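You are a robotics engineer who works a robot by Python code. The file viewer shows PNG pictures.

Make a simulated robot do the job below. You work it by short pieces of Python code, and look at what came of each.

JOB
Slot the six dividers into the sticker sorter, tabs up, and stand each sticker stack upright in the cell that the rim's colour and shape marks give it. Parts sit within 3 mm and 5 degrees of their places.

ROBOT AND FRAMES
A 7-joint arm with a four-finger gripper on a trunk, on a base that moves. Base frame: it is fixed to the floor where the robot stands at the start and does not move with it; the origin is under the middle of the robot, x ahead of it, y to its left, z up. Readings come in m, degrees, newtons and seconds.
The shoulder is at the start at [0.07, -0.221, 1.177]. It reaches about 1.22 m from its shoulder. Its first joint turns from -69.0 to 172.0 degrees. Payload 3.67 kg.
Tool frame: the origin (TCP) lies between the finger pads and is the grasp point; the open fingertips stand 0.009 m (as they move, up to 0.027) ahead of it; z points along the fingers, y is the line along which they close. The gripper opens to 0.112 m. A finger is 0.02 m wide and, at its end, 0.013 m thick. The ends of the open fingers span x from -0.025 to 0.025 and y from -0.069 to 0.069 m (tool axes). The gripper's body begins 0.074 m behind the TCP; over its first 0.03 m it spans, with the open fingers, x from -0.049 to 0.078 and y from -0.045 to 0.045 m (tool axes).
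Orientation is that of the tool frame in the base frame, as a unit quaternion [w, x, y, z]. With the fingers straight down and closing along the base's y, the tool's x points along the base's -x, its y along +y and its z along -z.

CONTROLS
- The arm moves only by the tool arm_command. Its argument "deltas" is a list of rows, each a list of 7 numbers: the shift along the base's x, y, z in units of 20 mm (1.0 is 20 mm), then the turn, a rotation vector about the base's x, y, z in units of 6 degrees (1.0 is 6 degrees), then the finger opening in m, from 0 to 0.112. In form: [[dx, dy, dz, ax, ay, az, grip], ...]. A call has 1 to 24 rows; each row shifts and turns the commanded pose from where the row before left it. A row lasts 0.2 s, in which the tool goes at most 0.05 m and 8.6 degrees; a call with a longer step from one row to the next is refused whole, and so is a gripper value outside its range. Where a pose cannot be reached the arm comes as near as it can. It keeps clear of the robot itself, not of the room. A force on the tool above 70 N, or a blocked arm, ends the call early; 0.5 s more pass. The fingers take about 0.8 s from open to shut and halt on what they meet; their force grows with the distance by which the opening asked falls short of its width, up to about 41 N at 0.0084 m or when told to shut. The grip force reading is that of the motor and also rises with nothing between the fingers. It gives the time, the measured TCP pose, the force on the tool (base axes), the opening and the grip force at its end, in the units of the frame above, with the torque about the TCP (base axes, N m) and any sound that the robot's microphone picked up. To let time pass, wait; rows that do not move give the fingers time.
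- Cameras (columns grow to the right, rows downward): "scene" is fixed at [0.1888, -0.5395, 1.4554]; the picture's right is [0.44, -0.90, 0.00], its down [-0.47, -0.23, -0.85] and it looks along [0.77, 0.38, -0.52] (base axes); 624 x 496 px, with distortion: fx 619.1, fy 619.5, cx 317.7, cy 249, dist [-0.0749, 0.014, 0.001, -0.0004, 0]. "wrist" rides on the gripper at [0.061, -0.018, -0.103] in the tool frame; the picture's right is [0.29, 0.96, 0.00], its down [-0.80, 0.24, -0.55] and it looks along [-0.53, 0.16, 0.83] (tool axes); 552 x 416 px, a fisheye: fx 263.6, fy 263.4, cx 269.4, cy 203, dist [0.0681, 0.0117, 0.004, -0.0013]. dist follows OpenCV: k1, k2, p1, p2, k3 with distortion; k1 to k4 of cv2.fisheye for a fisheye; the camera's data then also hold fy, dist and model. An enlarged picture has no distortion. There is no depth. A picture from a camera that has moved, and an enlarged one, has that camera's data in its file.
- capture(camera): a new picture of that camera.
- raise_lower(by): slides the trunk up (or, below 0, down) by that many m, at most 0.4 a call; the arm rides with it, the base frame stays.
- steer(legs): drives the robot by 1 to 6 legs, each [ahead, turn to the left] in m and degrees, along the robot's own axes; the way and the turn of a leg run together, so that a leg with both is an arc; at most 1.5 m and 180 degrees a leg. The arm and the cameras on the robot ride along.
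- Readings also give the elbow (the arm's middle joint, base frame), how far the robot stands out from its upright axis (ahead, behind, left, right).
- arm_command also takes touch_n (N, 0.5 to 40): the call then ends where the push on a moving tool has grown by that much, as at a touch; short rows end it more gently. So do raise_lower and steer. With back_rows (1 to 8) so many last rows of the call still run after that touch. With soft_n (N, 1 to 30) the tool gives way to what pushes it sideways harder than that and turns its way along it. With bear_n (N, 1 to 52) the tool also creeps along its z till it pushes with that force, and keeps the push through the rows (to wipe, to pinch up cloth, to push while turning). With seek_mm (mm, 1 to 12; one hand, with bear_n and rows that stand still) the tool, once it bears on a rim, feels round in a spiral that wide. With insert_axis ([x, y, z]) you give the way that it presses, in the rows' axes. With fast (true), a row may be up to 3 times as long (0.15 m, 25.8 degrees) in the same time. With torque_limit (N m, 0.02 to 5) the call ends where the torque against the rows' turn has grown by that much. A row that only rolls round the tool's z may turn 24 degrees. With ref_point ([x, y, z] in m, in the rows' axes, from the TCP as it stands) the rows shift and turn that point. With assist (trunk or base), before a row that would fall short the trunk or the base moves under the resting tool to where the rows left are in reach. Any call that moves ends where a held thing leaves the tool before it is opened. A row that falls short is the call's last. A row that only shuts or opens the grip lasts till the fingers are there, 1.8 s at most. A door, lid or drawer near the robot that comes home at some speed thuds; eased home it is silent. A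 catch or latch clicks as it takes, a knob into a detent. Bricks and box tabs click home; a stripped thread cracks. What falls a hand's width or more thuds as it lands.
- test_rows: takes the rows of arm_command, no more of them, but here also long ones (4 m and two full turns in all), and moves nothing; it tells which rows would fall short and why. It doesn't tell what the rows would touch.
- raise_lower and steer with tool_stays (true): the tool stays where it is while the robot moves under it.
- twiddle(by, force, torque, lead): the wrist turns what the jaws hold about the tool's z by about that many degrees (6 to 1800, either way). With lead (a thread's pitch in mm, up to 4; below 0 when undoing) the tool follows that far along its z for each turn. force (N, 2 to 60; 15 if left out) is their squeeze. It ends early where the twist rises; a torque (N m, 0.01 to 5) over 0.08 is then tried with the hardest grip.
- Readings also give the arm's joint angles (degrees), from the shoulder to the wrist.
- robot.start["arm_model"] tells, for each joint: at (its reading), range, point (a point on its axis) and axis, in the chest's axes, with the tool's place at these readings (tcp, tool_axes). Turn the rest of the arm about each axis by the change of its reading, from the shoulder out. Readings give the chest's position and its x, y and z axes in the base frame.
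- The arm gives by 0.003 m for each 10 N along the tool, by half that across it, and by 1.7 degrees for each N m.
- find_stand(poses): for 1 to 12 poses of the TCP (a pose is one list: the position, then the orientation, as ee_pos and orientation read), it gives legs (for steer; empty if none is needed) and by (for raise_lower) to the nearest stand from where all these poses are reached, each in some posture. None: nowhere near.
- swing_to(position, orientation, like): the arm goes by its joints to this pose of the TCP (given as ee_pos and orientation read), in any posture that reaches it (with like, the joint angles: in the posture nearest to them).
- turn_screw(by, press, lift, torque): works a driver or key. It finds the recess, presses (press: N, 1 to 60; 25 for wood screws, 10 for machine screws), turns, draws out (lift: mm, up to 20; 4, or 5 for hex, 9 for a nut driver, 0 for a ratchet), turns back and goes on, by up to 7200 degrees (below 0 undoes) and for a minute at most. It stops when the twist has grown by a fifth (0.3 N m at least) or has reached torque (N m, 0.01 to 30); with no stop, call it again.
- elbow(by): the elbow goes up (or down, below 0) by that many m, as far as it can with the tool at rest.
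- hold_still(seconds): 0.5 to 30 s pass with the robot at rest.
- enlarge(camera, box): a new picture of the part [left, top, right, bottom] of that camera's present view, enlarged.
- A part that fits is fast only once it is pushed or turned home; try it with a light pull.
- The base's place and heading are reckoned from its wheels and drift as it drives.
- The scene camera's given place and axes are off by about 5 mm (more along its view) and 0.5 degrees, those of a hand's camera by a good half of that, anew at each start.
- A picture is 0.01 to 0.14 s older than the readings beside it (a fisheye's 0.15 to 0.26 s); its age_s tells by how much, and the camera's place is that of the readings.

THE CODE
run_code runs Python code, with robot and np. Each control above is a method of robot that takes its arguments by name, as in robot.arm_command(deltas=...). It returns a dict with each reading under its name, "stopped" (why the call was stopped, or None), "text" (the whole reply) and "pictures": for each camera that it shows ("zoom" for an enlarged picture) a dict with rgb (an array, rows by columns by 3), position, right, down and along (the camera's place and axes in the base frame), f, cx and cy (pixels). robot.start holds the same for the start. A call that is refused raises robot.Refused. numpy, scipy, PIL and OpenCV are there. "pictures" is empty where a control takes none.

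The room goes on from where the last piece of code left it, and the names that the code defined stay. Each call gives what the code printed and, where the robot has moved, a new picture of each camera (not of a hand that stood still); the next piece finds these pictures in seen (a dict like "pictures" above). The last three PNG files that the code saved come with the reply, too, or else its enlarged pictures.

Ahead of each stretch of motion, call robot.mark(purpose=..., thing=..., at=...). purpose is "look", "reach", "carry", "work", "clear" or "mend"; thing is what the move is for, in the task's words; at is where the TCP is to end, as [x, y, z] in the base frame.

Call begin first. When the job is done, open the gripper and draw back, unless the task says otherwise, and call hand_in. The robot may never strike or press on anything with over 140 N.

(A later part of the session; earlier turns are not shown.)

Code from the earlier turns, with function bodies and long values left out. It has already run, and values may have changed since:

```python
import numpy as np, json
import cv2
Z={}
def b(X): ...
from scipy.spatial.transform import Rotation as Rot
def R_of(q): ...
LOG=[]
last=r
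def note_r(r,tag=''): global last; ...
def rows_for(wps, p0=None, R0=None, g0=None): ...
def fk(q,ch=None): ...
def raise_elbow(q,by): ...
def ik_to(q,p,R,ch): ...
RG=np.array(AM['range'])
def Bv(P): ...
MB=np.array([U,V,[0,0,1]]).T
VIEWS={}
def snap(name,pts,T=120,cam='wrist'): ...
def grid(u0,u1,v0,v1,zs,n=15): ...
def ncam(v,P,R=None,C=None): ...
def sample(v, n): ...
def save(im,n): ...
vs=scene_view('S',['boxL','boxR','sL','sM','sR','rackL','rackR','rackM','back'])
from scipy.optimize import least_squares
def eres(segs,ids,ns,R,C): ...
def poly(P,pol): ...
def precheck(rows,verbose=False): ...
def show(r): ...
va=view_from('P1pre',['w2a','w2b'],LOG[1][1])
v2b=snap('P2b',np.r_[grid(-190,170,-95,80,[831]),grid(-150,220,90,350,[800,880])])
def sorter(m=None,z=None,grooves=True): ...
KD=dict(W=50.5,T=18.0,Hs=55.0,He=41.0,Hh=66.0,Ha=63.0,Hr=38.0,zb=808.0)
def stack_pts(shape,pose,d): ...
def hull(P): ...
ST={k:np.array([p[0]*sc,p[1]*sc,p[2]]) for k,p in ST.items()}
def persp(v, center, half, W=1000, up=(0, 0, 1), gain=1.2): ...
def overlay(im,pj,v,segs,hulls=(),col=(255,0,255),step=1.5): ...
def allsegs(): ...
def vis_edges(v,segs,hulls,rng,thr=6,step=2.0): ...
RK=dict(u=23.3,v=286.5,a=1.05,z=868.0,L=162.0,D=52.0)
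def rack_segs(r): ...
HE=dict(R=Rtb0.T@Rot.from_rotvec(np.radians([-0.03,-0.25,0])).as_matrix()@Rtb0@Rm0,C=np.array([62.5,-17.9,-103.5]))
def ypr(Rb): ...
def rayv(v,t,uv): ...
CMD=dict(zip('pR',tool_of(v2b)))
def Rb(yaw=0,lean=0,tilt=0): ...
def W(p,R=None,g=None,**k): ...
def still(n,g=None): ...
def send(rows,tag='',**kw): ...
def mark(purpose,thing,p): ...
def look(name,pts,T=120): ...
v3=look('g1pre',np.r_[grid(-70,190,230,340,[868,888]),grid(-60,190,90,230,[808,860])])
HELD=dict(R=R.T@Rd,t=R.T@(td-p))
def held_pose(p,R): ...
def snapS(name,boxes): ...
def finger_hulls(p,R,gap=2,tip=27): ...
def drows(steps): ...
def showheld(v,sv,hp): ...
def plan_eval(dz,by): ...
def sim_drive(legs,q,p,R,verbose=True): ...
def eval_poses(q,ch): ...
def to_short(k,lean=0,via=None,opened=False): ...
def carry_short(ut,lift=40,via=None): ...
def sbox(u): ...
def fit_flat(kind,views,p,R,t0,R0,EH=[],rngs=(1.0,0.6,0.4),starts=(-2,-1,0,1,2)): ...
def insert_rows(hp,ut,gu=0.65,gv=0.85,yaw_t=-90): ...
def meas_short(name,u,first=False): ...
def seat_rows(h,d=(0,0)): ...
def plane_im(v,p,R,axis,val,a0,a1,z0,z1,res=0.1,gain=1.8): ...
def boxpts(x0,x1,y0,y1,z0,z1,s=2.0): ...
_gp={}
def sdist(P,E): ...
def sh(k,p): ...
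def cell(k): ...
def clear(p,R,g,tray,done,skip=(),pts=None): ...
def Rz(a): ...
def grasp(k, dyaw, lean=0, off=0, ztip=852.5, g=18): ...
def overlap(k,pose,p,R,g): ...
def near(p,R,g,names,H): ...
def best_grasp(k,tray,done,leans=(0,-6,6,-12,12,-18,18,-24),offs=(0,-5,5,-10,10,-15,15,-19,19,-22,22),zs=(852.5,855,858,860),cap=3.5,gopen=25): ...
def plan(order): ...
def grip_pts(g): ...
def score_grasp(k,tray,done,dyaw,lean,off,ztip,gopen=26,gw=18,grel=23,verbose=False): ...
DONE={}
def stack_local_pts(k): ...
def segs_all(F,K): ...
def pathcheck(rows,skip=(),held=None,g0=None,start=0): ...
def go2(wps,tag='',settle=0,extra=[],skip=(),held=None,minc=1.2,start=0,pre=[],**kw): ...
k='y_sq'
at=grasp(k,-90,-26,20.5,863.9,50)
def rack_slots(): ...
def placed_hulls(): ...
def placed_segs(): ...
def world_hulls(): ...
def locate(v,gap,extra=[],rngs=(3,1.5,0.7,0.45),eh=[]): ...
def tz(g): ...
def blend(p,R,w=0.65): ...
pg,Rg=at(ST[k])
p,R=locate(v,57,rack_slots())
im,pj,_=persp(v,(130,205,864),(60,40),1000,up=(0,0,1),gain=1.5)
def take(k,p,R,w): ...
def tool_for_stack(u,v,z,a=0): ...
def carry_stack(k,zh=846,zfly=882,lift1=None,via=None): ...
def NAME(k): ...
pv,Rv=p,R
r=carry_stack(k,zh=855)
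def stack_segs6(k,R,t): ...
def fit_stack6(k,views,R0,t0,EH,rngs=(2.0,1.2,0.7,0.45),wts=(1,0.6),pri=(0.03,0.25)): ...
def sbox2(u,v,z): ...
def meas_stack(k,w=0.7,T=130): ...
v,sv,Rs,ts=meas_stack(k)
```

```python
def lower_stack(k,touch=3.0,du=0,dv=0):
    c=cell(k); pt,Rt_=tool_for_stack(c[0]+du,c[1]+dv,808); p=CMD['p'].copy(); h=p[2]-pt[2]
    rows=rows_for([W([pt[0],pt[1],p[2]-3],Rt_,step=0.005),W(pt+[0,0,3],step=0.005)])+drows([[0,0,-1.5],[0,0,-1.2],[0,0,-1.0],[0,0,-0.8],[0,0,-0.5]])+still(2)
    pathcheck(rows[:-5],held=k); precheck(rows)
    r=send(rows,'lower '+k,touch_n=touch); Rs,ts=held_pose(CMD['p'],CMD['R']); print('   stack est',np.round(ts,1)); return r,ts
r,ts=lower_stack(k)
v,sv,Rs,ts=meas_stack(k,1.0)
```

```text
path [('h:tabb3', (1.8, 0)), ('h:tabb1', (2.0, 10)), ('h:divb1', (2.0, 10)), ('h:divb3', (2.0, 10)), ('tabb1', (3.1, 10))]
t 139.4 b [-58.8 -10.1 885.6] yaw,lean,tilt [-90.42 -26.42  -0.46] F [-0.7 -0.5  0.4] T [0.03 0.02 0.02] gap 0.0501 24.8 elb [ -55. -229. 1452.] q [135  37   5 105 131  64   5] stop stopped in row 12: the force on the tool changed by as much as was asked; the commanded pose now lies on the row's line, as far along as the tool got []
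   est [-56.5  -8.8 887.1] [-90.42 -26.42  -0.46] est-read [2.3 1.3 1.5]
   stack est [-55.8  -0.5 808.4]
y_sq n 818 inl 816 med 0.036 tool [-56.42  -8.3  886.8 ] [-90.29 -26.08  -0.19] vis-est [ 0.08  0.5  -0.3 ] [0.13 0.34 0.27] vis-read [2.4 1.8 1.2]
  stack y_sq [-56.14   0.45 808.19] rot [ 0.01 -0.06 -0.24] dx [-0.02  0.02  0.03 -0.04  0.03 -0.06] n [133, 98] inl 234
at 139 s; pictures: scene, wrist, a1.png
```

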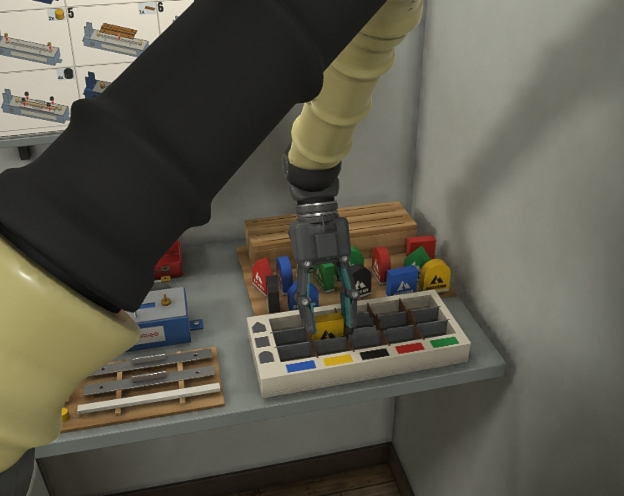

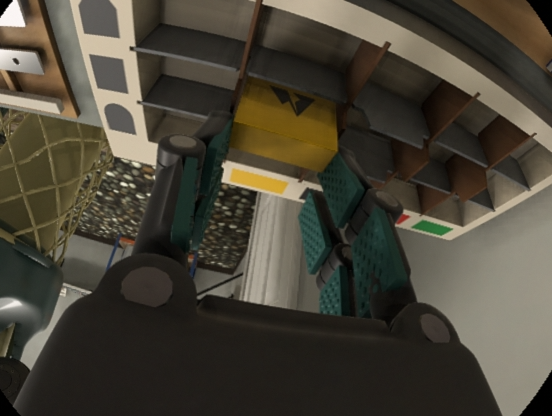

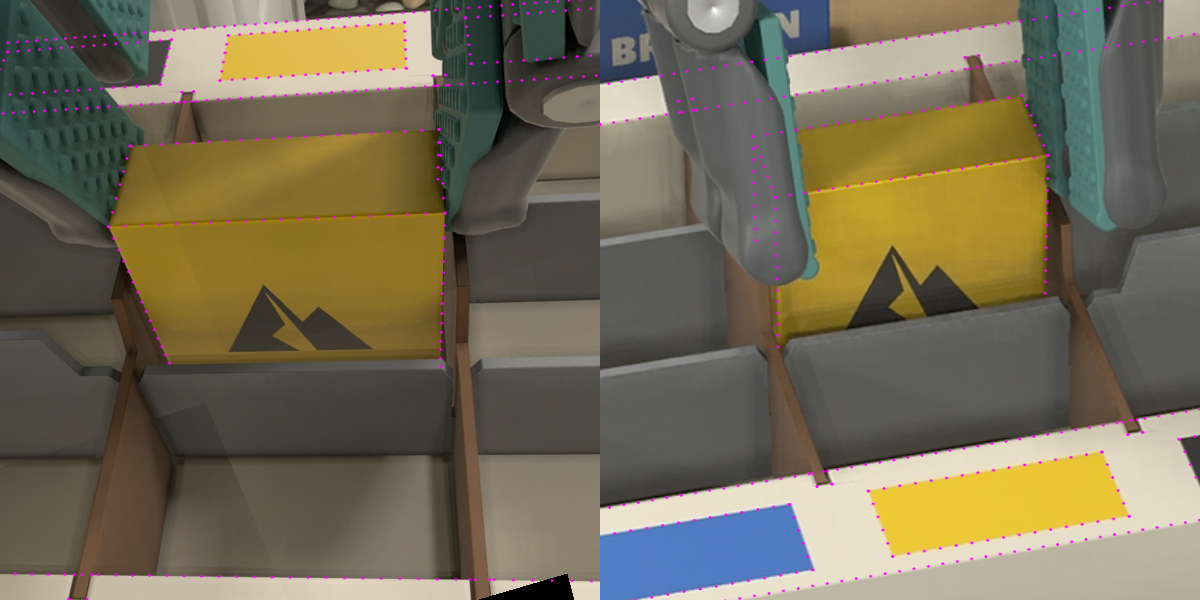

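```python
def lowest(p,R,g): return (grip_pts(g)@R.T+p)[:,2].min()
def release_wps(kprev,Rs,ts,grel):
    DONE[kprev]=np.array([ts[0],ts[1],np.degrees(np.arctan2(Rs[1,0],Rs[0,0]))]); p=CMD['p'].copy()
    mark('clear',NAME(kprev),p+[0,0,35]); send(still(1,grel/1000),'open'); h=880-lowest(p,CMD['R'],grel)
    return [W(p+[0,0,8],step=0.008),W(p+[0,0,h+8],step=0.016,rad=0.007)]
def stack_pose(k): q=ST[k]; return [q[0],q[1],q[2]-180 if q[2]>60 else q[2]]
def goto_stack(k,wps,lean=0,off=0,ztip=852.5,gopen=26,stop=False,bias=0,skip=(),dyaw=0,mid=[],minc=1.2):
    pg,Rg=grasp(k,dyaw,lean,off,ztip)(stack_pose(k)); GR.update(p=pg,R=Rg,g=gopen,bias=bias); po=pg+Rg[:,1]*bias
    mark('reach',NAME(k),pg); low=lowest(pg,Rg,gopen); top=808+dict(sq=56,ho=66,ar=62)[k[2:]]
    wps=wps+mid+[W(po+[0,0,888-low],Rg,g=gopen,step=0.04,astep=8.4,rad=0.007)]
    if stop: return go2(wps+[W(po+[0,0,max(top+4,876)-low],step=0.008)],'pre '+k,settle=3,skip=skip,start=2,minc=minc)
    r=go2(wps+[W(po+[0,0,8],step=0.014),W(po,step=0.006)],'pick '+k,extra=still(1,gopen/1000)+still(1,0.011),settle=1,skip=[k]+list(skip),start=2,minc=minc)
    assert 0.0155<r['finger_gap']<0.0195 and not r['stopped']
    take(k,CMD['p'],CMD['R'],18); return r
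GR={}
k='k_ar'
goto_stack(k,release_wps('y_sq',Rs,ts,57),gopen=27)
r=carry_stack(k,zh=855)
v,sv,Rs,ts=meas_stack(k)
```

```text
t 140.2 b [-58.9 -10.  885.7] yaw,lean,tilt [-90.42 -26.21  -0.28] F [-0.9 -0.7 -0.2] T [ 0.01 -0.06 -0.01] gap 0.0572 0.2 elb [ -53. -226. 1447.] q [135  37   5 105 131  64   5] stop None ['mean force: [0.01, -0.25, -0.08]']
   est [-56.4  -8.3 886.8] [-90.29 -26.08  -0.19] est-read [2.5 1.7 1.1]
   path [('g_sq', (4.8, 18)), ('y_sq@', (16.5, 2)), ('b_sq', (18.7, 18)), ('g_ar', (18.9, 16)), ('sorter', (20.4, 17))]
t 145.1 b [ 23.7 115.2 876.1] yaw,lean,tilt [16.35  0.07 -0.22] F [0.2 0.1 0.4] T [-0.   -0.02 -0.03] gap 0.0183 29.0 elb [  35. -299. 1343.] q [ 127   54   26   94  112   58 -100] stop None ['mean force: [0.28, 0.02, -0.04]']
   est [ 27.4 118.2 878.6] [16.3  0.  -0. ] est-read [3.7 3.  2.5]
   path [('h:tabg2', (8.0, 10)), ('g_sq', (8.9, 1)), ('h:y_sq@', (14.9, 8)), ('h:divb4', (17.0, 10)), ('h:divb3', (17.0, 10))]
t 147.9 b [  6.4  30.9 953.2] yaw,lean,tilt [ 7.62 -0.38 -0.27] F [-0.2 -0.6 -0.6] T [ 0.   -0.03  0.01] gap 0.0183 28.4 elb [  45. -403. 1381.] q [148  60  14 106 110  62 -88] stop stopped in row 8: the arm was blocked (forearm on something outside); the commanded pose is now the measured one ['the forearm leant on something, up to 60 N']
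   est [  8.7  32.2 954.7] [ 7.62 -0.38 -0.27] est-read [2.3 1.3 1.5]
k_ar n 1351 inl 1272 med 0.055 tool [ 12.1   31.23 952.44] [ 7.45 -0.15 -0.23] vis-est [ 3.38 -0.97 -2.26] [-0.17  0.23  0.04] vis-read [ 5.7  0.3 -0.8]
  stack k_ar [ 11.23  32.97 885.27] rot [ 3.3  -0.45  8.15] dx [-1.09 -0.98  3.36  3.07 -0.12  0.71] n [74, 38] inl 101
at 148 s; pictures: scene, wrist, a1.png
```

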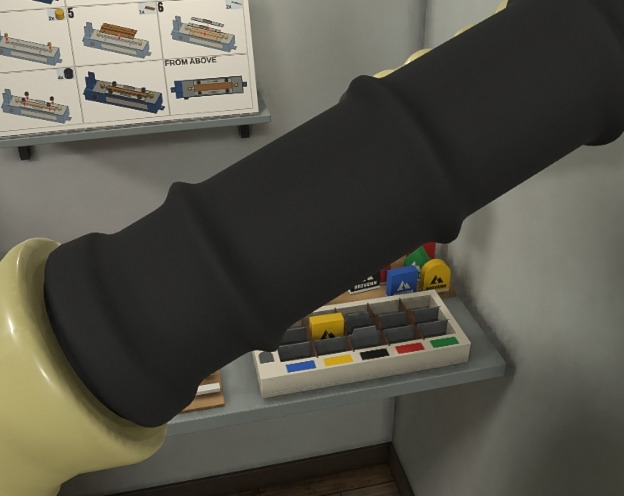

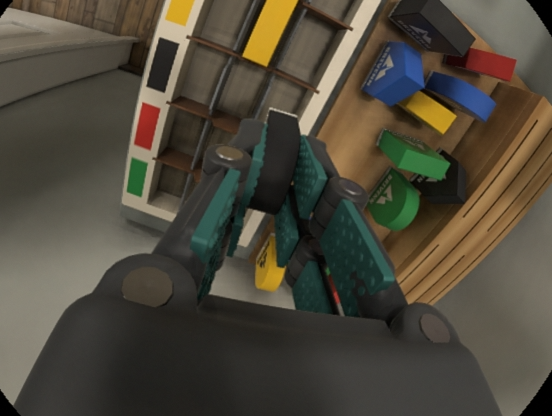

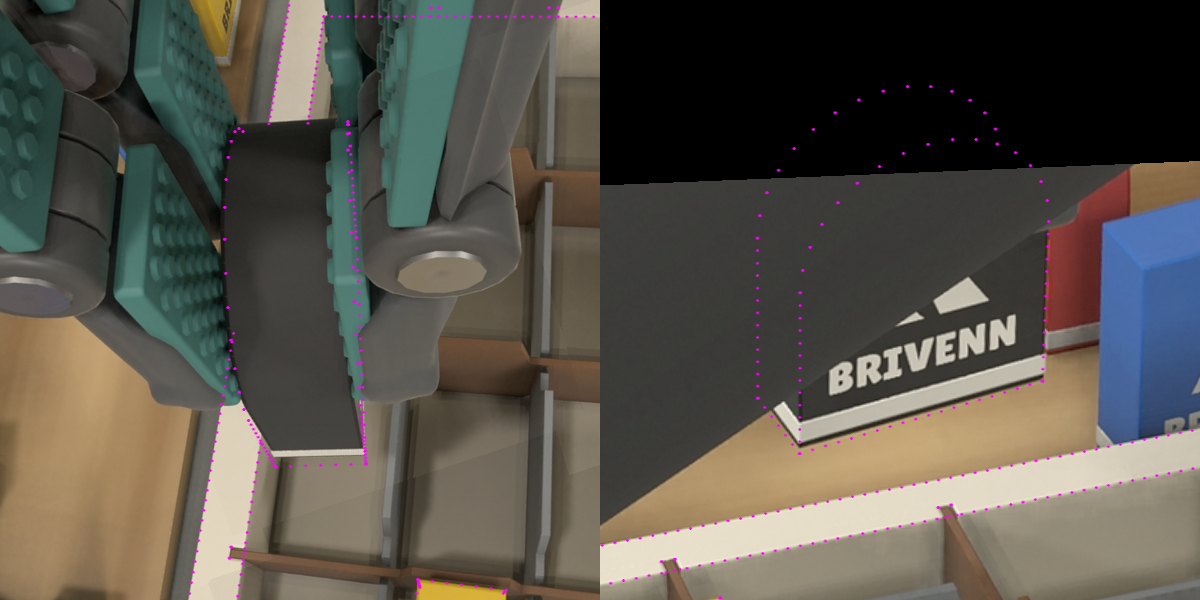

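```python
print(last['text'])
vnow=v
ta=robot.enlarge(camera='wrist',box=[0,0,170,170])['pictures']['zoom']
def view_dir(vv_,name,center,half,W=700,tiles=None):
    v2_=dict(vv_); 
    if tiles: v2_['tiles']=tiles
    im,pj,unp=persp(v2_,center,half,W,up=(0,0,1),gain=1.5); return im,pj,unp
def raw_im(vv_,center,half,W=700):
    zc=np.array(center,float)-vv_['C']; dist=np.linalg.norm(zc); zc/=dist; xc=np.cross(zc,[0,0,1]); xc/=np.linalg.norm(xc); yc=np.cross(zc,xc); Rv=np.array([xc,yc,zc]).T
    H=int(W*half[1]/half[0]); f=W/2/(half[0]/dist); xx,yy=np.meshgrid(np.arange(W)-W/2,np.arange(H)-H/2)
    d=np.c_[xx.ravel()/f,yy.ravel()/f,np.ones(W*H)]@Rv.T@vv_['R']; raw=vv_['raw']
    rr=np.hypot(d[:,0],d[:,1]); t=np.arctan2(rr,d[:,2]); k1,k2,k3,k4=raw['dist']; td=t*(1+k1*t**2+k2*t**4+k3*t**6+k4*t**8)
    mx=(raw['cx']+raw['f']*td*d[:,0]/rr).reshape(H,W).astype(np.float32); my=(raw['cy']+raw['fy']*td*d[:,1]/rr).reshape(H,W).astype(np.float32)
    im=cv2.remap(raw['rgb'],mx,my,cv2.INTER_CUBIC); im=np.ascontiguousarray((255*(im/255)**(1/1.4)).astype(np.uint8))
    def pj(P): c=(np.atleast_2d(P)-vv_['C'])@Rv; return c[:,:2]/c[:,2:]*f+[W/2,H/2]
    def unp(xy): d=Rv@np.array([(xy[0]-W/2)/f,(xy[1]-H/2)/f,1]); return vv_['C'].copy(),d/np.linalg.norm(d)
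    return im,pj,unp
vy=[x for n,x in VIEWS.items() if n=='y_sq at'][0]
ims=[raw_im(x,(120,-500,450),(450,600),500) for x in (v2b,vnow,VIEWS['y_sq'],VIEWS['b1hover'])]
save(np.hstack([i[0] for i in ims]),'a1'); save(ta['rgb'],'a2')
```

```text
time_s: 147.9
ee_pos: [0.9241, -0.2423, 0.9532]
orientation: [0.004, 0.366, 0.931, 0.001]
ft_force: [-0.6, -0.2, -0.6]
torque: [-0.02, -0.02, 0.01]
finger_gap: 0.0183
gripper_force: 28.4
joint angles: [147.5, 59.8, 13.7, 106.5, 109.8, 62.5, -87.8]
elbow: [0.6131, -0.5478, 1.3814]
joints allow a turn about the tool's z of: [290.0, -80.0]
the forearm leant on something, up to 60 N
trunk travel left (down, up): [-0.624, 0.216]
robot x, y, heading: [0.1072, -0.0472, 24.8]
stands out: [0.718, 0.28, 0.3, 0.761]
chest position: [0.109, -0.0473, 1.1749]
chest axes: [[0.9055, 0.4244, 0.0], [-0.4244, 0.9055, -0.0001], [-0.0001, 0.0001, 1.0]]
stops so far: 2
stopped in row 8: the arm was blocked (forearm on something outside); the commanded pose is now the measured one
at 148 s; pictures: a1.png, a2.png
```

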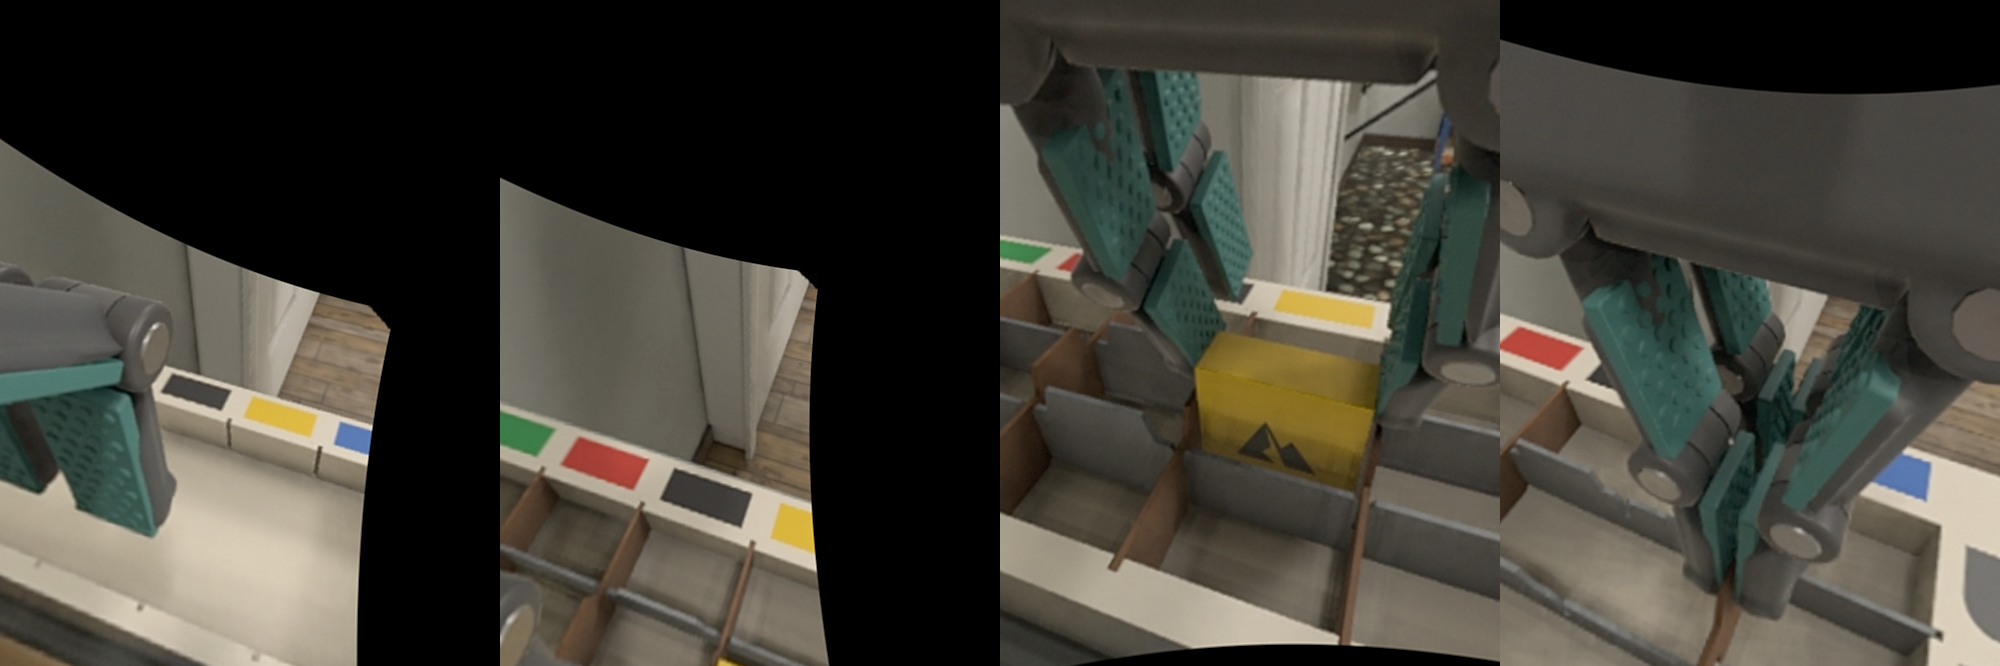

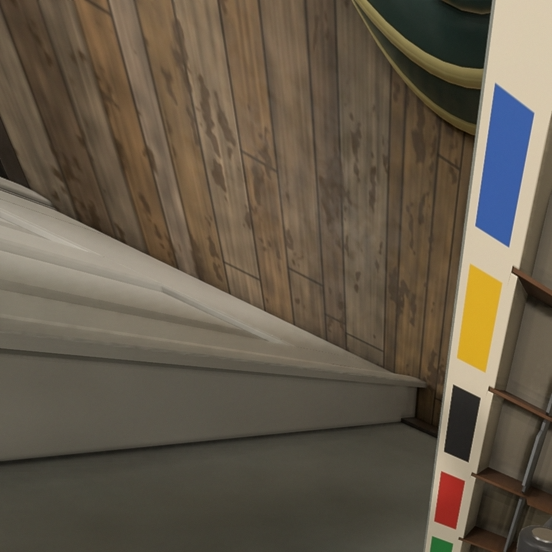

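```python
def onzv(vv_,t,uv,z): o,d=rayv(vv_,t,uv); return o+d*(z-o[2])/d[2]
for uv in [(426,386),(416,388),(415,417),(200,282),(50,205)]: print(uv,np.round(onzv(vnow,ta,uv,0)))
for uv in [(433,105),(413,95),(378,115)]: print('earlier',uv,np.round(onzv(va,Z['w2a'],uv,0)))
# vertical edges: direction in plan
for uv in [(426,386),(200,365),(2,345),(2,461),(200,443)]:
    o,d=rayv(vnow,ta,uv); print(uv,np.round(o+d*(-455-o[1])/d[1]))
E=np.array([b(r['elbow']) for t,r in LOG if 'elbow' in r]); 
print([tuple(np.round(e)) for e in E if e[1]<-330])
for by in (0.05,0.08,0.11,0.14):
    q=raise_elbow(last['joint angles'],by); print(by,np.round(q),np.round(b(fk(q)[2][3])))
```

```text
(426, 386) [ 119. -468.    0.]
(416, 388) [ 137. -496.    0.]
(415, 417) [ 219. -492.    0.]
(200, 282) [  130. -1036.     0.]
(50, 205) [  120. -1322.     0.]
earlier (433, 105) [ 116. -468.    0.]
earlier (413, 95) [ 140. -491.    0.]
earlier (378, 115) [ 213. -493.    0.]
(426, 386) [ 114. -455.   29.]
(200, 365) [ 116. -455.  611.]
(2, 345) [ 115. -455.  751.]
(2, 461) [ 206. -455.  786.]
(200, 443) [ 209. -455.  636.]
[(np.float64(-18.0), np.float64(-354.0), np.float64(1477.0)), (np.float64(-18.0), np.float64(-354.0), np.float64(1477.0)), (np.float64(45.0), np.float64(-403.0), np.float64(1381.0))]
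0.05 [150.  52.   6. 107. 117.  55. -92.] [  14. -376. 1434.]
0.08 [150.  47.   1. 107. 123.  50. -95.] [ -10. -355. 1464.]
0.11 [ 150.   41.   -4.  107.  131.   45. -100.] [ -40. -329. 1493.]
0.14 [ 149.   34.   -9.  107.  143.   40. -109.] [ -82. -291. 1523.]
at 148 s; pictures: none, as the robot has not moved
```

```python
def emargin(E):
    E=np.atleast_2d(E); d=np.hypot(np.maximum(110-E[:,0],0),np.maximum(E[:,1]+373,0)); return np.minimum(d-100,100-E[:,0])
def simrows2(rows,q,ch=None,push=False,q6min=33,q5max=141):
    q=np.array(q,float); p,R,_,_=fk(q,ch); out=[]
    for row in rows:
        p=p+np.array(row[:3])*0.02; R=Rot.from_rotvec(np.radians(np.array(row[3:6])*6)).as_matrix()@R
        p0,R0,_,_=fk(q,ch); rv=Rot.from_matrix(R@R0.T).as_rotvec()
        for s in (0.34,0.67,1,1,1):
            pp,RR,pts,axs=fk(q,ch); e=np.r_[p0+s*(p-p0)-pp,Rot.from_matrix(Rot.from_rotvec(rv*s).as_matrix()@R0@RR.T).as_rotvec()]
            J=np.vstack([np.cross(axs,pp-pts).T,axs.T]); dq=np.degrees(J.T@np.linalg.solve(J@J.T+1e-6*np.eye(6),e))
            if push and (q[5]<q6min or q[4]>q5max):
                n=np.linalg.svd(J)[2][-1]; n=n*np.sign(-n[4]); dq=dq+n*min(0.8,max(q6min-q[5],q[4]-q5max)*0.12)
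            q=q+dq
        out.append(q.copy())
    return np.array(out)
def seq_for(k,l,o,z,dyaw=0):
    at=grasp(k,dyaw,l,o,z); pg,Rg=at(stack_pose(k) if k in ST else [27.4,118.2,16.3]); pc,Rc=at(cell(k))
    return [('to',[(pg+[0,0,36],Rg),(pg,Rg)]),('carry',[(pg+[0,0,76],Rg),(pc+[0,0,76],Rc),(pc,Rc),(pc+[0,0,36],Rc)])]
def run_seq(q,items,ch=None,push=True):
    for i,(k,l,o,z) in enumerate(items):
        s=''
        for nm,wp in seq_for(k,l,o,z):
            if i==0 and nm=='to': continue
            if i==0: wp=wp[1:]
            p,R,_,_=fk(q,ch); qs=simrows2(rows_for([W(a,r_,step=0.04,astep=8) for a,r_ in wp],p,R),q,ch,push); q=qs[-1]
            E=np.array([b(fk(x,ch)[2][3]) for x in qs]); m=emargin(E); j=m.argmin()
            s+=' | %s m %d at %s q5max %d q6min %d'%(nm,m[j],np.round(E[j,:2]),qs[:,4].max(),qs[:,5].min())
        print(k,s)
    return q
ITEMS=[('k_ar',0,0,852.5),('b_ho',-6,0,852.5),('k_sq',0,0,852.5),('r_ho',6,-19,852.5),('b_ar',6,-22,858),('y_ho',0,15,852.5),('g_sq',0,0,852.5),('r_ar',0,0,852.5),('g_ar',0,0,852.5),('k_ho',0,15,869.4),('y_ar',-12,-5,858),('b_sq',0,0,852.5),('g_ho',-24,15,852.5),('r_sq',-18,5,852.5)]
q=raise_elbow(last['joint angles'],0.13); run_seq(q,ITEMS)
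```

```text
k_ar  | carry m 83 at [ -65. -320.] q5max 137 q6min 30
b_ho  | to m 112 at [ -83. -284.] q5max 139 q6min 30 | carry m 201 at [-150. -220.] q5max 139 q6min 24
k_sq  | to m 205 at [-152. -215.] q5max 149 q6min 30 | carry m -18 at [  28. -373.] q5max 144 q6min 35
r_ho  | to m -5 at [  16. -364.] q5max 136 q6min 34 | carry m -39 at [  50. -372.] q5max 138 q6min 38
b_ar  | to m -30 at [  41. -368.] q5max 140 q6min 34 | carry m -13 at [  23. -379.] q5max 140 q6min 37
y_ho  | to m -3 at [  14. -383.] q5max 138 q6min 39 | carry m -5 at [  18. -354.] q5max 139 q6min 42
g_sq  | to m 4 at [  12. -336.] q5max 135 q6min 45 | carry m -47 at [  57. -408.] q5max 136 q6min 48
r_ar  | to m -39 at [  50. -403.] q5max 138 q6min 50 | carry m -45 at [  55. -441.] q5max 138 q6min 53
g_ar  | to m -36 at [  47. -415.] q5max 123 q6min 55 | carry m -56 at [  66. -455.] q5max 124 q6min 58
k_ho  | to m -46 at [  57. -427.] q5max 125 q6min 56 | carry m -31 at [  42. -370.] q5max 126 q6min 56
y_ar  | to m -26 at [  37. -367.] q5max 110 q6min 54 | carry m -11 at [  23. -358.] q5max 109 q6min 52
b_sq  | to m -25 at [  36. -361.] q5max 117 q6min 55 | carry m -25 at [  36. -367.] q5max 118 q6min 50
g_ho  | to m -2 at [  16. -350.] q5max 120 q6min 54 | carry m 16 at [   2. -329.] q5max 120 q6min 49
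r_sq  | to m 29 at [   3. -300.] q5max 110 q6min 52 | carry m -6 at [  19. -352.] q5max 111 q6min 51
at 148 s; pictures: none, as the robot has not moved
```

```python
q=raise_elbow(last['joint angles'],0.13); q=run_seq(q,ITEMS[:2]); qh=q.copy(); ph,Rh,_,_=fk(qh); print(b(ph))
for legs in ([[0,-55],[-0.12,0],[0,65]],[[0,-60],[-0.15,0],[0,72]]):
    print(legs); q,ch=sim_drive(legs,qh,ph,Rh); print(np.round(q)); run_seq(q,[ITEMS[1]]+ITEMS[2:],ch)
    pg,Rg=grasp('r_sq',0,-18,5)(stack_pose('r_sq')); print('r_sq',np.round(ik_to(q,Bv(pg)[0],MB@Rg,ch)))
```

```text
k_ar  | carry m 83 at [ -65. -320.] q5max 137 q6min 30
b_ho  | to m 112 at [ -83. -284.] q5max 139 q6min 30 | carry m 201 at [-150. -220.] q5max 139 q6min 24
[-114.7258   36.002   914.4587]
[[0, -55], [-0.12, 0], [0, 65]]
 leg [-662. -475. 1175.] shoulder [-519. -657. 1175.] elbow [-190. -342. 1428.] [124. -17.  43.  84. 136.  49. -89.]
 leg [-774. -517. 1175.] shoulder [-631. -699. 1175.] elbow [-267. -373. 1354.] [ 115.  -17.   42.   64.  136.   58. -101.]
 leg [-774. -517. 1175.] shoulder [-548. -464. 1175.] elbow [-184. -277. 1497.] [152.  41. -16. 108. 126.  38. -86.]
 max elbow u -148.0 min v -373.0
[152.  41. -16. 108. 126.  38. -86.]
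b_ho  | carry m 207 at [-189. -299.] q5max 127 q6min 34
k_sq  | to m 218 at [-191. -267.] q5max 148 q6min 37 | carry m 74 at [ -64. -403.] q5max 144 q6min 41
r_ho  | to m 84 at [ -74. -392.] q5max 137 q6min 41 | carry m 60 at [ -51. -383.] q5max 137 q6min 44
b_ar  | to m 67 at [ -58. -380.] q5max 139 q6min 42 | carry m 76 at [ -66. -437.] q5max 140 q6min 44
y_ho  | to m 84 at [ -75. -433.] q5max 136 q6min 47 | carry m 73 at [ -64. -379.] q5max 137 q6min 50
g_sq  | to m 81 at [ -71. -374.] q5max 134 q6min 52 | carry m 52 at [ -42. -416.] q5max 134 q6min 55
r_ar  | to m 58 at [ -48. -406.] q5max 139 q6min 59 | carry m 56 at [ -46. -457.] q5max 139 q6min 61
g_ar  | to m 55 at [ -46. -438.] q5max 125 q6min 61 | carry m 43 at [ -34. -468.] q5max 124 q6min 64
k_ho  | to m 41 at [ -31. -454.] q5max 124 q6min 64 | carry m 47 at [ -37. -419.] q5max 124 q6min 66
y_ar  | to m 53 at [ -43. -402.] q5max 107 q6min 60 | carry m 51 at [ -42. -470.] q5max 106 q6min 64
b_sq  | to m 43 at [ -33. -459.] q5max 115 q6min 66 | carry m 38 at [ -29. -460.] q5max 114 q6min 69
g_ho  | to m 42 at [ -32. -454.] q5max 80 q6min 96 | carry m 39 at [ -30. -442.] q5max 60 q6min 85
r_sq  | to m 50 at [ -40. -398.] q5max 55 q6min 92 | carry m 37 at [ -27. -472.] q5max 74 q6min 80
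r_sq [ 117.   47.    4.   53.  133.   52. -109.]
[[0, -60], [-0.15, 0], [0, 72]]
 leg [-662. -475. 1175.] shoulder [-535. -669. 1175.] elbow [-200. -350. 1415.] [123. -22.  46.  81. 136.  50. -91.]
 leg [-807. -515. 1175.] shoulder [-680. -709. 1175.] elbow [-305. -377. 1318.] [ 111.  -22.   44.   55.  136.   62. -106.]
 leg [-807. -515. 1175.] shoulder [-583. -454. 1175.] elbow [-197. -289. 1484.] [155.  45. -20. 106. 125.  40. -89.]
 max elbow u -148.0 min v -377.0
[155.  45. -20. 106. 125.  40. -89.]
b_ho  | carry m 217 at [-197. -290.] q5max 126 q6min 37
k_sq  | to m 226 at [-203. -279.] q5max 147 q6min 39 | carry m 104 at [ -94. -402.] q5max 144 q6min 43
r_ho  | to m 112 at [-103. -392.] q5max 135 q6min 43 | carry m 89 at [ -80. -382.] q5max 136 q6min 46
b_ar  | to m 95 at [ -86. -378.] q5max 138 q6min 44 | carry m 108 at [ -99. -440.] q5max 138 q6min 46
y_ho  | to m 116 at [-106. -437.] q5max 133 q6min 49 | carry m 97 at [ -88. -389.] q5max 134 q6min 52
g_sq  | to m 104 at [ -95. -382.] q5max 132 q6min 55 | carry m 81 at [ -71. -414.] q5max 132 q6min 58
r_ar  | to m 85 at [ -76. -404.] q5max 138 q6min 62 | carry m 88 at [ -79. -450.] q5max 137 q6min 63
g_ar  | to m 80 at [ -71. -413.] q5max 123 q6min 64 | carry m 75 at [ -66. -446.] q5max 122 q6min 67
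k_ho  | to m 73 at [ -63. -447.] q5max 98 q6min 79 | carry m 72 at [ -62. -437.] q5max 86 q6min 91
y_ar  | to m 78 at [ -68. -415.] q5max 77 q6min 93 | carry m 72 at [ -62. -433.] q5max 90 q6min 67
b_sq  | to m 71 at [ -62. -444.] q5max 89 q6min 71 | carry m 73 at [ -63. -446.] q5max 99 q6min 71
g_ho  | to m 72 at [ -63. -434.] q5max 92 q6min 79 | carry m 71 at [ -62. -435.] q5max 65 q6min 79
r_sq  | to m 80 at [ -71. -393.] q5max 58 q6min 89 | carry m 71 at [ -62. -444.] q5max 80 q6min 73
r_sq [ 115.   51.    6.   47.  134.   54. -113.]
at 148 s; pictures: none, as the robot has not moved
```

```python
def precheck(rows,verbose=False):
    out=[]
    for push in (False,True):
        qs=simrows2(rows,last['joint angles'],None,push); E=np.array([b(fk(x)[2][3]) for x in qs]); m=emargin(E); out.append(m.min())
        jm=np.minimum(qs-RG[:,0],RG[:,1]-qs).min(0)
    print('   elbow margin',np.round(out),'end',np.round(E[-1]),'joint margin',np.round(jm.min()))
    assert min(out)>10,'elbow near wall or door'
robot.mark(purpose='mend',thing='elbow clear of the door frame',at=list(last['ee_pos']))
r=robot.elbow(by=0.13); note_r(r,'elbow'); show(r)
r=robot.hold_still(seconds=0.5); note_r(r,'hold'); show(r)
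CMD['p']=b(r['ee_pos'])+[3.5,1.3,1.0]; CMD['R']=MB.T@R_of(r['orientation'])
HELD.update(R=np.diag([-1,1,-1.]),t=np.array([0,0,70.2]))
def meas_stack(k,w=0.7,T=130,here=False,flat=True):
    Rs,ts=held_pose(CMD['p'],CMD['R']); c=ts
    v=snap(k,np.r_[grid(-160,150,-80,65,[838],10),grid(c[0]-25,c[0]+25,c[1]-9,c[1]+9,[ts[2],ts[2]+55],3),grid(c[0]-40,c[0]+120,90,200,[850],3)],T); v['R']=CMD['R']@HE['R']; v['C']=CMD['p']+CMD['R']@HE['C']
    sv=snapS('s',[sbox2(c[0],c[1],ts[2]+20)])
    p,R=locate(v,HELD['w'],placed_segs(),eh=[stack_segs6(k,Rs,ts)[1]],rngs=(4,2,1,0.5))
    EH=world_hulls()+finger_hulls(p,R,HELD['w'],tz(HELD['w'])); best=None; R0,t0=HELD['R'],HELD['t']
    def P(x):
        Rr=Rot.from_rotvec([0,np.radians(x[2]),0]).as_matrix(); c0=np.array([0,0,20.]); return R@Rr@R0,p+R@(c0+Rr@(t0-c0)+[x[0],0,x[1]])
    for s0 in ((0,0),(-1.5,0),(1.5,0),(0,1.5),(0,-1.5)):
        x=np.array([*s0,0.])
        for rg in (1.3,0.7,0.45):
            S,H=stack_segs6(k,*P(x)); obs=[vis_edges(u_,S,[H]+EH,rg,thr=6,step=1.0) for u_ in (v,sv)]
            f=lambda x: np.concatenate([eres(stack_segs6(k,*P(x))[0],*obs[j],u_['R'],u_['C'])*(1,0.7)[j] for j,u_ in enumerate((v,sv)) if len(obs[j][0])]+[0.08*x[:2],[0.3*x[2]]])
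            s=least_squares(f,x,loss='cauchy',f_scale=max(0.1,rg/5),max_nfev=10); x=s.x
        sc_=np.exp(-(s.fun/0.15)**2).sum()
        if best is None or sc_>best[0]: best=(sc_,x.copy(),[len(o[0]) for o in obs])
    Rs,ts=P(best[1]); print('  stack',k,np.round(ts,2),'rot',np.round(np.degrees(Rot.from_matrix(Rs).as_rotvec()),2),'x',np.round(best[1],2),'score',round(best[0]),best[2])
    HELD.update(R=R.T@Rs,t=R.T@(ts-p)); S,H=stack_segs6(k,Rs,ts); HH=world_hulls()+[H]
    im,pj,_=persp(v,ts+[0,0,25],(55,55),550,up=-R[:,0],gain=1.3); i1=overlay(im,pj,v,S+sorter()+placed_segs(),HH,step=2.5)
    im,pj,_=persp(sv,ts+[0,0,20],(55,55),550,gain=1.3); i2=overlay(im,pj,sv,S+sorter()+placed_segs(),HH,step=2.5); save(np.hstack([i1,i2]),'a1')
    blend(p,R,w); return v,sv,Rs,ts
v,sv,Rs,ts=meas_stack(k,1.0)
print('dR',np.degrees(Rot.from_matrix(v['R']@v['Rn'].T).as_rotvec()))
```

```text
t 149.6 b [  6.4  31.6 952.9] yaw,lean,tilt [ 7.36 -0.34 -0.38] F [ 0.   1.3 -0.5] T [-0.03 -0.03 -0.03] gap 0.0182 28.7 elb [ -67. -304. 1516.] q [ 149   37   -7  106  138   42 -106] stop None []
t 150.1 b [  6.8  31.2 952.7] yaw,lean,tilt [ 7.36 -0.34 -0.38] F [1.3 0.3 0.5] T [ 0.    0.05 -0.03] gap 0.0182 28.5 elb [ -66. -305. 1516.] q [ 149   37   -7  106  138   42 -106] stop None ['mean force: [-0.31, -0.07, -0.65]']
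k_ar n 1438 inl 1283 med 0.056 tool [ 10.79  32.25 954.24] [ 7.54 -0.21 -0.26] vis-est [ 0.47 -0.28  0.54] [0.18 0.14 0.12] vis-read [4.  1.  1.5]
  stack k_ar [ 10.98  32.57 887.81] rot [0.25 0.21 7.54] x [-0.34 -3.77  0.39] score 119 [47, 125]
dR [-0.0366 -0.1491 -0.1563]
at 150 s; pictures: scene, wrist, a1.png
```

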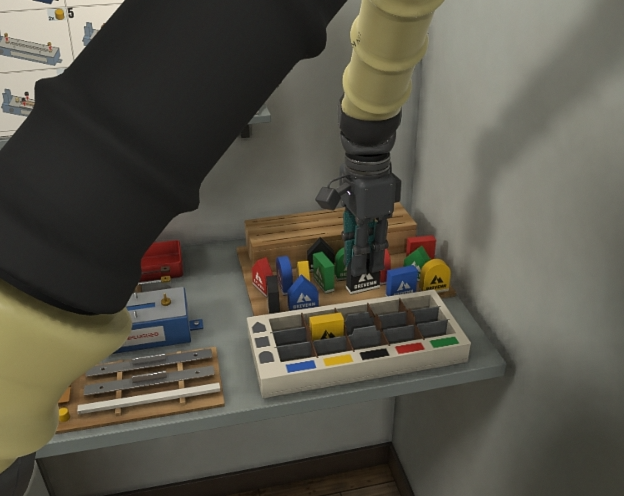

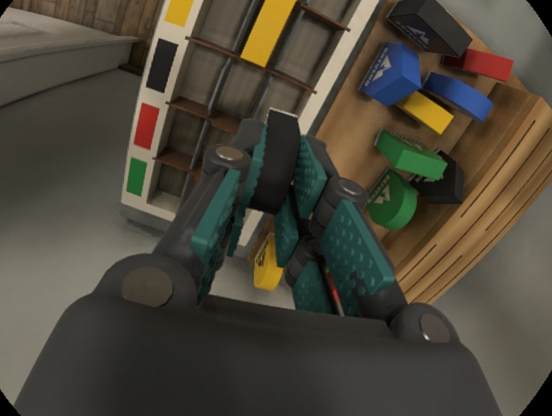

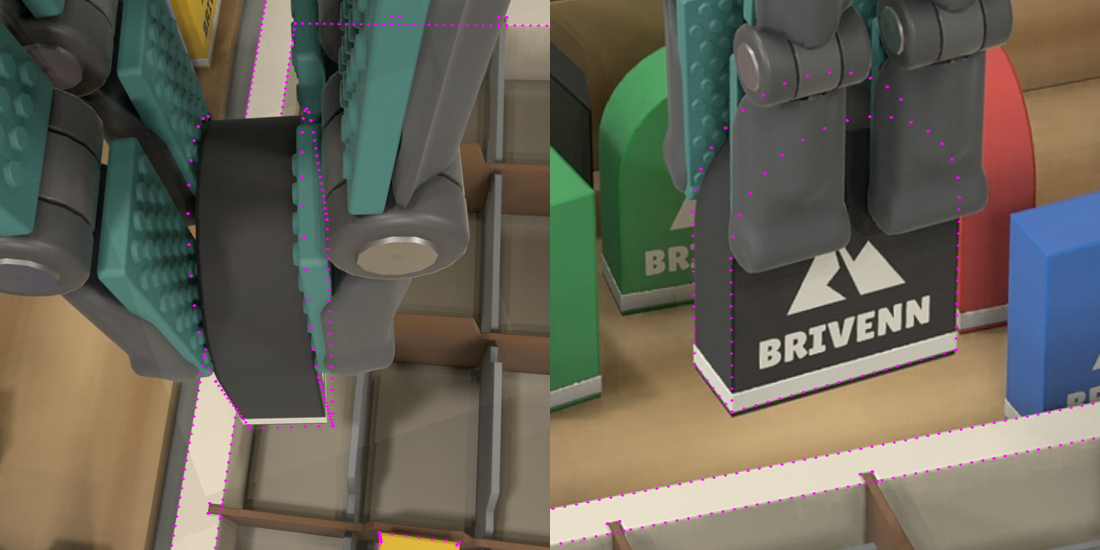

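```python
BAND=[1.5,6.0]
def stack_segs6(k,R,t):
    F,K=stack_pts(k[2:],[0,0,0,0],KD); F=F@R.T+t; K=K@R.T+t; n=len(F); S=[]
    for P in (F,K): S+=[(P[i],P[(i+1)%n],0) for i in range(n)]
    S+=[(F[i],K[i],0) for i in (range(n) if k[2:]!='ar' else [0,1])]
    for z in BAND: S+=poly([t+R@np.array([x,y,z]) for x,y in [(-25,-9),(25,-9),(25,9),(-25,9)]],0)
    return S,hull(np.vstack([F,K]))
# band heights from a stack standing on the board
q=ST['r_ar']; A=np.array([q[0],q[1],808.])+Rz(q[2])@np.array([-25,0,0])
for vv_ in (v3,vs):
    zs=np.arange(-2,10,0.1); P=np.array([q[0],q[1],808.])+np.array([[x,9,z] for z in zs for x in np.linspace(-20,20,9)])@Rz(q[2]).T
    I=sample(vv_,ncam(vv_,P)).reshape(len(zs),9,3).mean(1)[:,1]; g=np.gradient(I); print('band',round(zs[g.argmax()],2),round(zs[g.argmin()],2))
    if vv_ is v3: BAND[:]=[zs[g.argmax()],zs[g.argmin()]]
HELD.update(R=np.diag([-1,1,-1.]),t=np.array([0,0,69.2]))
v,sv,Rs,ts=meas_stack(k,1.0); print(HELD['t'])
```

```text
band 1.2 6.0
band 1.4 6.4
k_ar n 1429 inl 1278 med 0.056 tool [ 10.79  32.23 954.24] [ 7.54 -0.2  -0.26] vis-est [ 0.   -0.01  0.  ] [ 0.    0.   -0.01] vis-read [4.  1.  1.5]
  stack k_ar [ 11.    32.58 886.55] rot [0.26 0.05 7.54] x [-0.22 -1.5   0.24] score 189 [71, 219]
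[-0.0123  0.     67.6946]
at 150 s; pictures: a1.png
```

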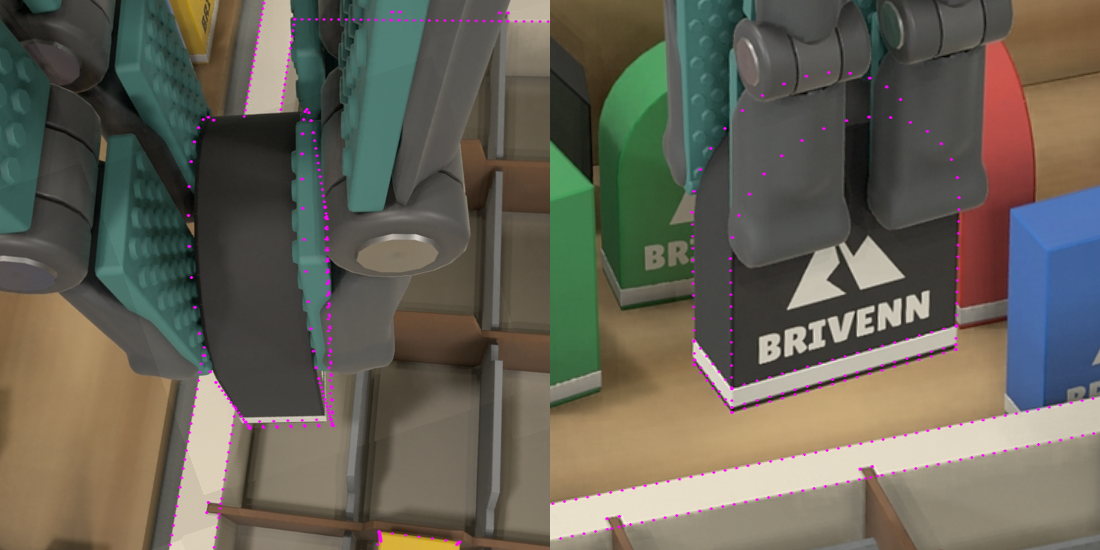

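```python
def fit_inhand(k,v,sv,p,R,starts=((0,0),(-1.5,0),(1.5,0),(0,1.5),(0,-1.5))):
    EH=world_hulls()+finger_hulls(p,R,HELD['w'],tz(HELD['w'])); best=None; R0,t0=HELD['R'],HELD['t']
    def P(x):
        Rr=Rot.from_rotvec(np.radians([x[4],x[2],x[5]])).as_matrix(); c0=np.array([0,0,20.]); return R@Rr@R0,p+R@(c0+Rr@(t0-c0)+[x[0],x[3],x[1]])
    for s0 in starts:
        x=np.array([*s0,0,0,0,0.])
        for rg in (1.5,0.8,0.45):
            S,H=stack_segs6(k,*P(x)); obs=[vis_edges(u_,S,[H]+EH,rg,thr=6,step=1.0) for u_ in (v,sv)]
            f=lambda x: np.concatenate([eres(stack_segs6(k,*P(x))[0],*obs[j],u_['R'],u_['C'])*(1,0.7)[j] for j,u_ in enumerate((v,sv)) if len(obs[j][0])]+[np.array([0.08,0.08,0.3,0.3,0.15,0.5])*x])
            s=least_squares(f,x,loss='cauchy',f_scale=max(0.1,rg/5),max_nfev=10); x=s.x
        sc_=np.exp(-(s.fun/0.15)**2).sum()
        if best is None or sc_>best[0]: best=(sc_,x.copy(),[len(o[0]) for o in obs])
    Rs,ts=P(best[1]); HELD.update(R=R.T@Rs,t=R.T@(ts-p))
    print('  stack',k,np.round(ts,2),'rot',np.round(np.degrees(Rot.from_matrix(Rs).as_rotvec()),2),'x',np.round(best[1],2),'score',round(best[0]),best[2],'in tool',np.round(HELD['t'],1))
    S,H=stack_segs6(k,Rs,ts); HH=world_hulls()+[H]
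    im,pj,_=persp(v,ts+[0,0,25],(45,45),600,up=-R[:,0],gain=1.4); i1=overlay(im,pj,v,S+sorter()+placed_segs(),HH,step=2.5)
    im,pj,_=persp(sv,ts+[0,0,20],(50,50),600,gain=1.3); i2=overlay(im,pj,sv,S+sorter()+placed_segs(),HH,step=2.5); save(np.hstack([i1,i2]),'a1')
    return Rs,ts
def meas_stack(k,w=0.7,T=130,starts=((0,0),(-1.5,0),(1.5,0),(0,1.5),(0,-1.5))):
    Rs,ts=held_pose(CMD['p'],CMD['R']); c=ts
    v=snap(k,np.r_[grid(-160,150,-80,65,[838],10),grid(c[0]-25,c[0]+25,c[1]-9,c[1]+9,[ts[2],ts[2]+55],3),grid(c[0]-40,c[0]+120,90,200,[850],3)],T); v['R']=CMD['R']@HE['R']; v['C']=CMD['p']+CMD['R']@HE['C']
    sv=snapS('s',[sbox2(c[0],c[1],ts[2]+20)])
    p,R=locate(v,HELD['w'],placed_segs(),eh=[stack_segs6(k,Rs,ts)[1]],rngs=(4,2,1,0.5))
    Rs,ts=fit_inhand(k,v,sv,p,R,starts); blend(p,R,w); return v,sv,Rs,ts
HELD.update(R=np.diag([-1,1,-1.]),t=np.array([0,0,69.2]))
Rs,ts=fit_inhand(k,v,sv,CMD['p'],CMD['R'])
```

```text
stack k_ar [ 11.22  33.83 886.02] rot [ 2.73 -0.12  7.45] x [-0.31 -0.93 -0.09 -0.9  -2.45  0.09] score 259 [109, 230] in tool [-0.4  1.2 68.2]
at 150 s; pictures: a1.png
```

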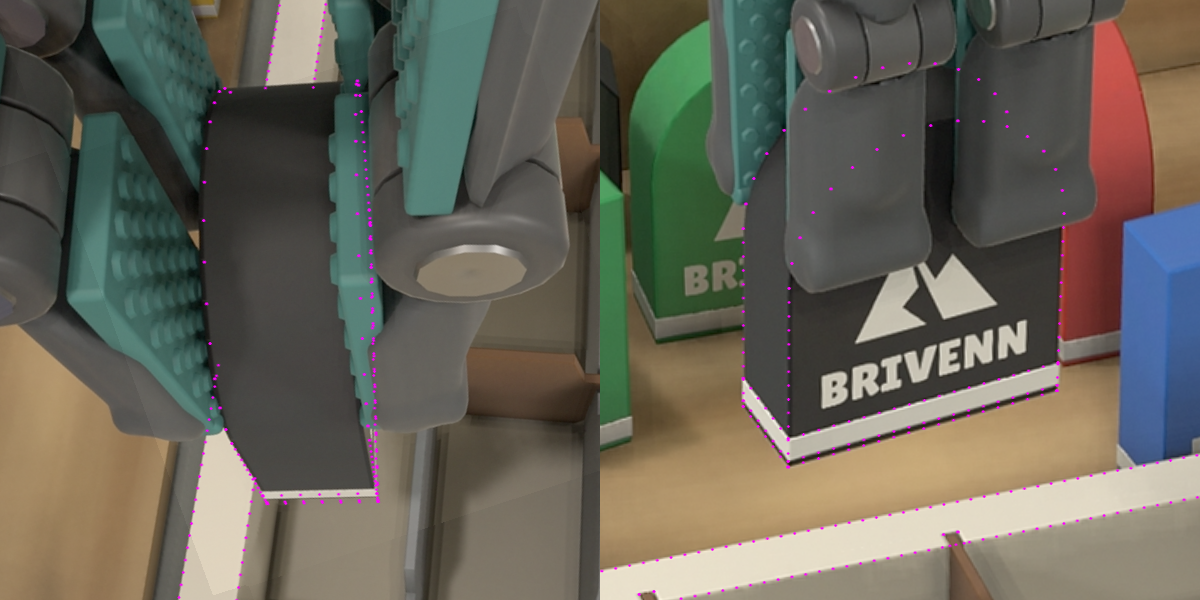

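```python
def tool_for_stack(u,v,z,a=0):
    R=Rz(a)@HELD['R'].T
    if HELD['w']==18:
        y=ypr(R); R=Rb(y[0],y[1],0)
    return np.array([u,v,z])-R@HELD['t'],R
OFF=np.array([3.5,1.2,1.5])
c=cell(k); pt,Rt_=tool_for_stack(c[0],c[1],844); print(pt,ypr(Rt_))
mark('carry',NAME(k),pt-[0,0,36])
r=go2([W(pt+[0,0,30],Rt_,step=0.03,rad=0.012),W(pt+[0,0,7],step=0.014),W(pt,step=0.007)],'carry on',settle=3,held=k)
v,sv,Rs,ts=meas_stack(k,starts=((0,0),))
```

```text
[ -0.2782 -37.2083 912.2293] [ 0.0865  0.094  -0.    ]
   path [('h:divb4', (5.6, 4)), ('h:divb3', (5.6, 4)), ('h:wall0', (7.9, 4)), ('h:tabg2', (8.0, 3)), ('h:divg2', (8.0, 4))]
   elbow margin [88. 88.] end [ -69. -315. 1521.] joint margin 16.0
t 151.8 b [ -3.  -37.9 911.1] yaw,lean,tilt [-0.02  0.1   0.05] F [ 0.3 -0.8 -0.5] T [ 0.02  0.02 -0.01] gap 0.0182 28.6 elb [ -70. -317. 1520.] q [151  36 -15 115 136  33 -98] stop None ['mean force: [-0.24, -0.2, -0.42]']
   est [ -0.3 -37.2 912.2] [0.09 0.09 0.  ] est-read [2.8 0.7 1.1]
k_ar n 1522 inl 1405 med 0.052 tool [ -0.94 -37.19 913.09] [0.07 0.13 0.25] vis-est [-0.66  0.02  0.86] [-0.02  0.04  0.25] vis-read [2.1 0.7 2. ]
  stack k_ar [  0.08 -36.32 844.25] rot [ 1.66 -0.41 -0.49] x [-0.41  0.6  -0.44  0.41  0.54  0.48] score 241 [108, 229] in tool [-1.2  1.2 68.8]
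at 152 s; pictures: scene, wrist, a1.png
```

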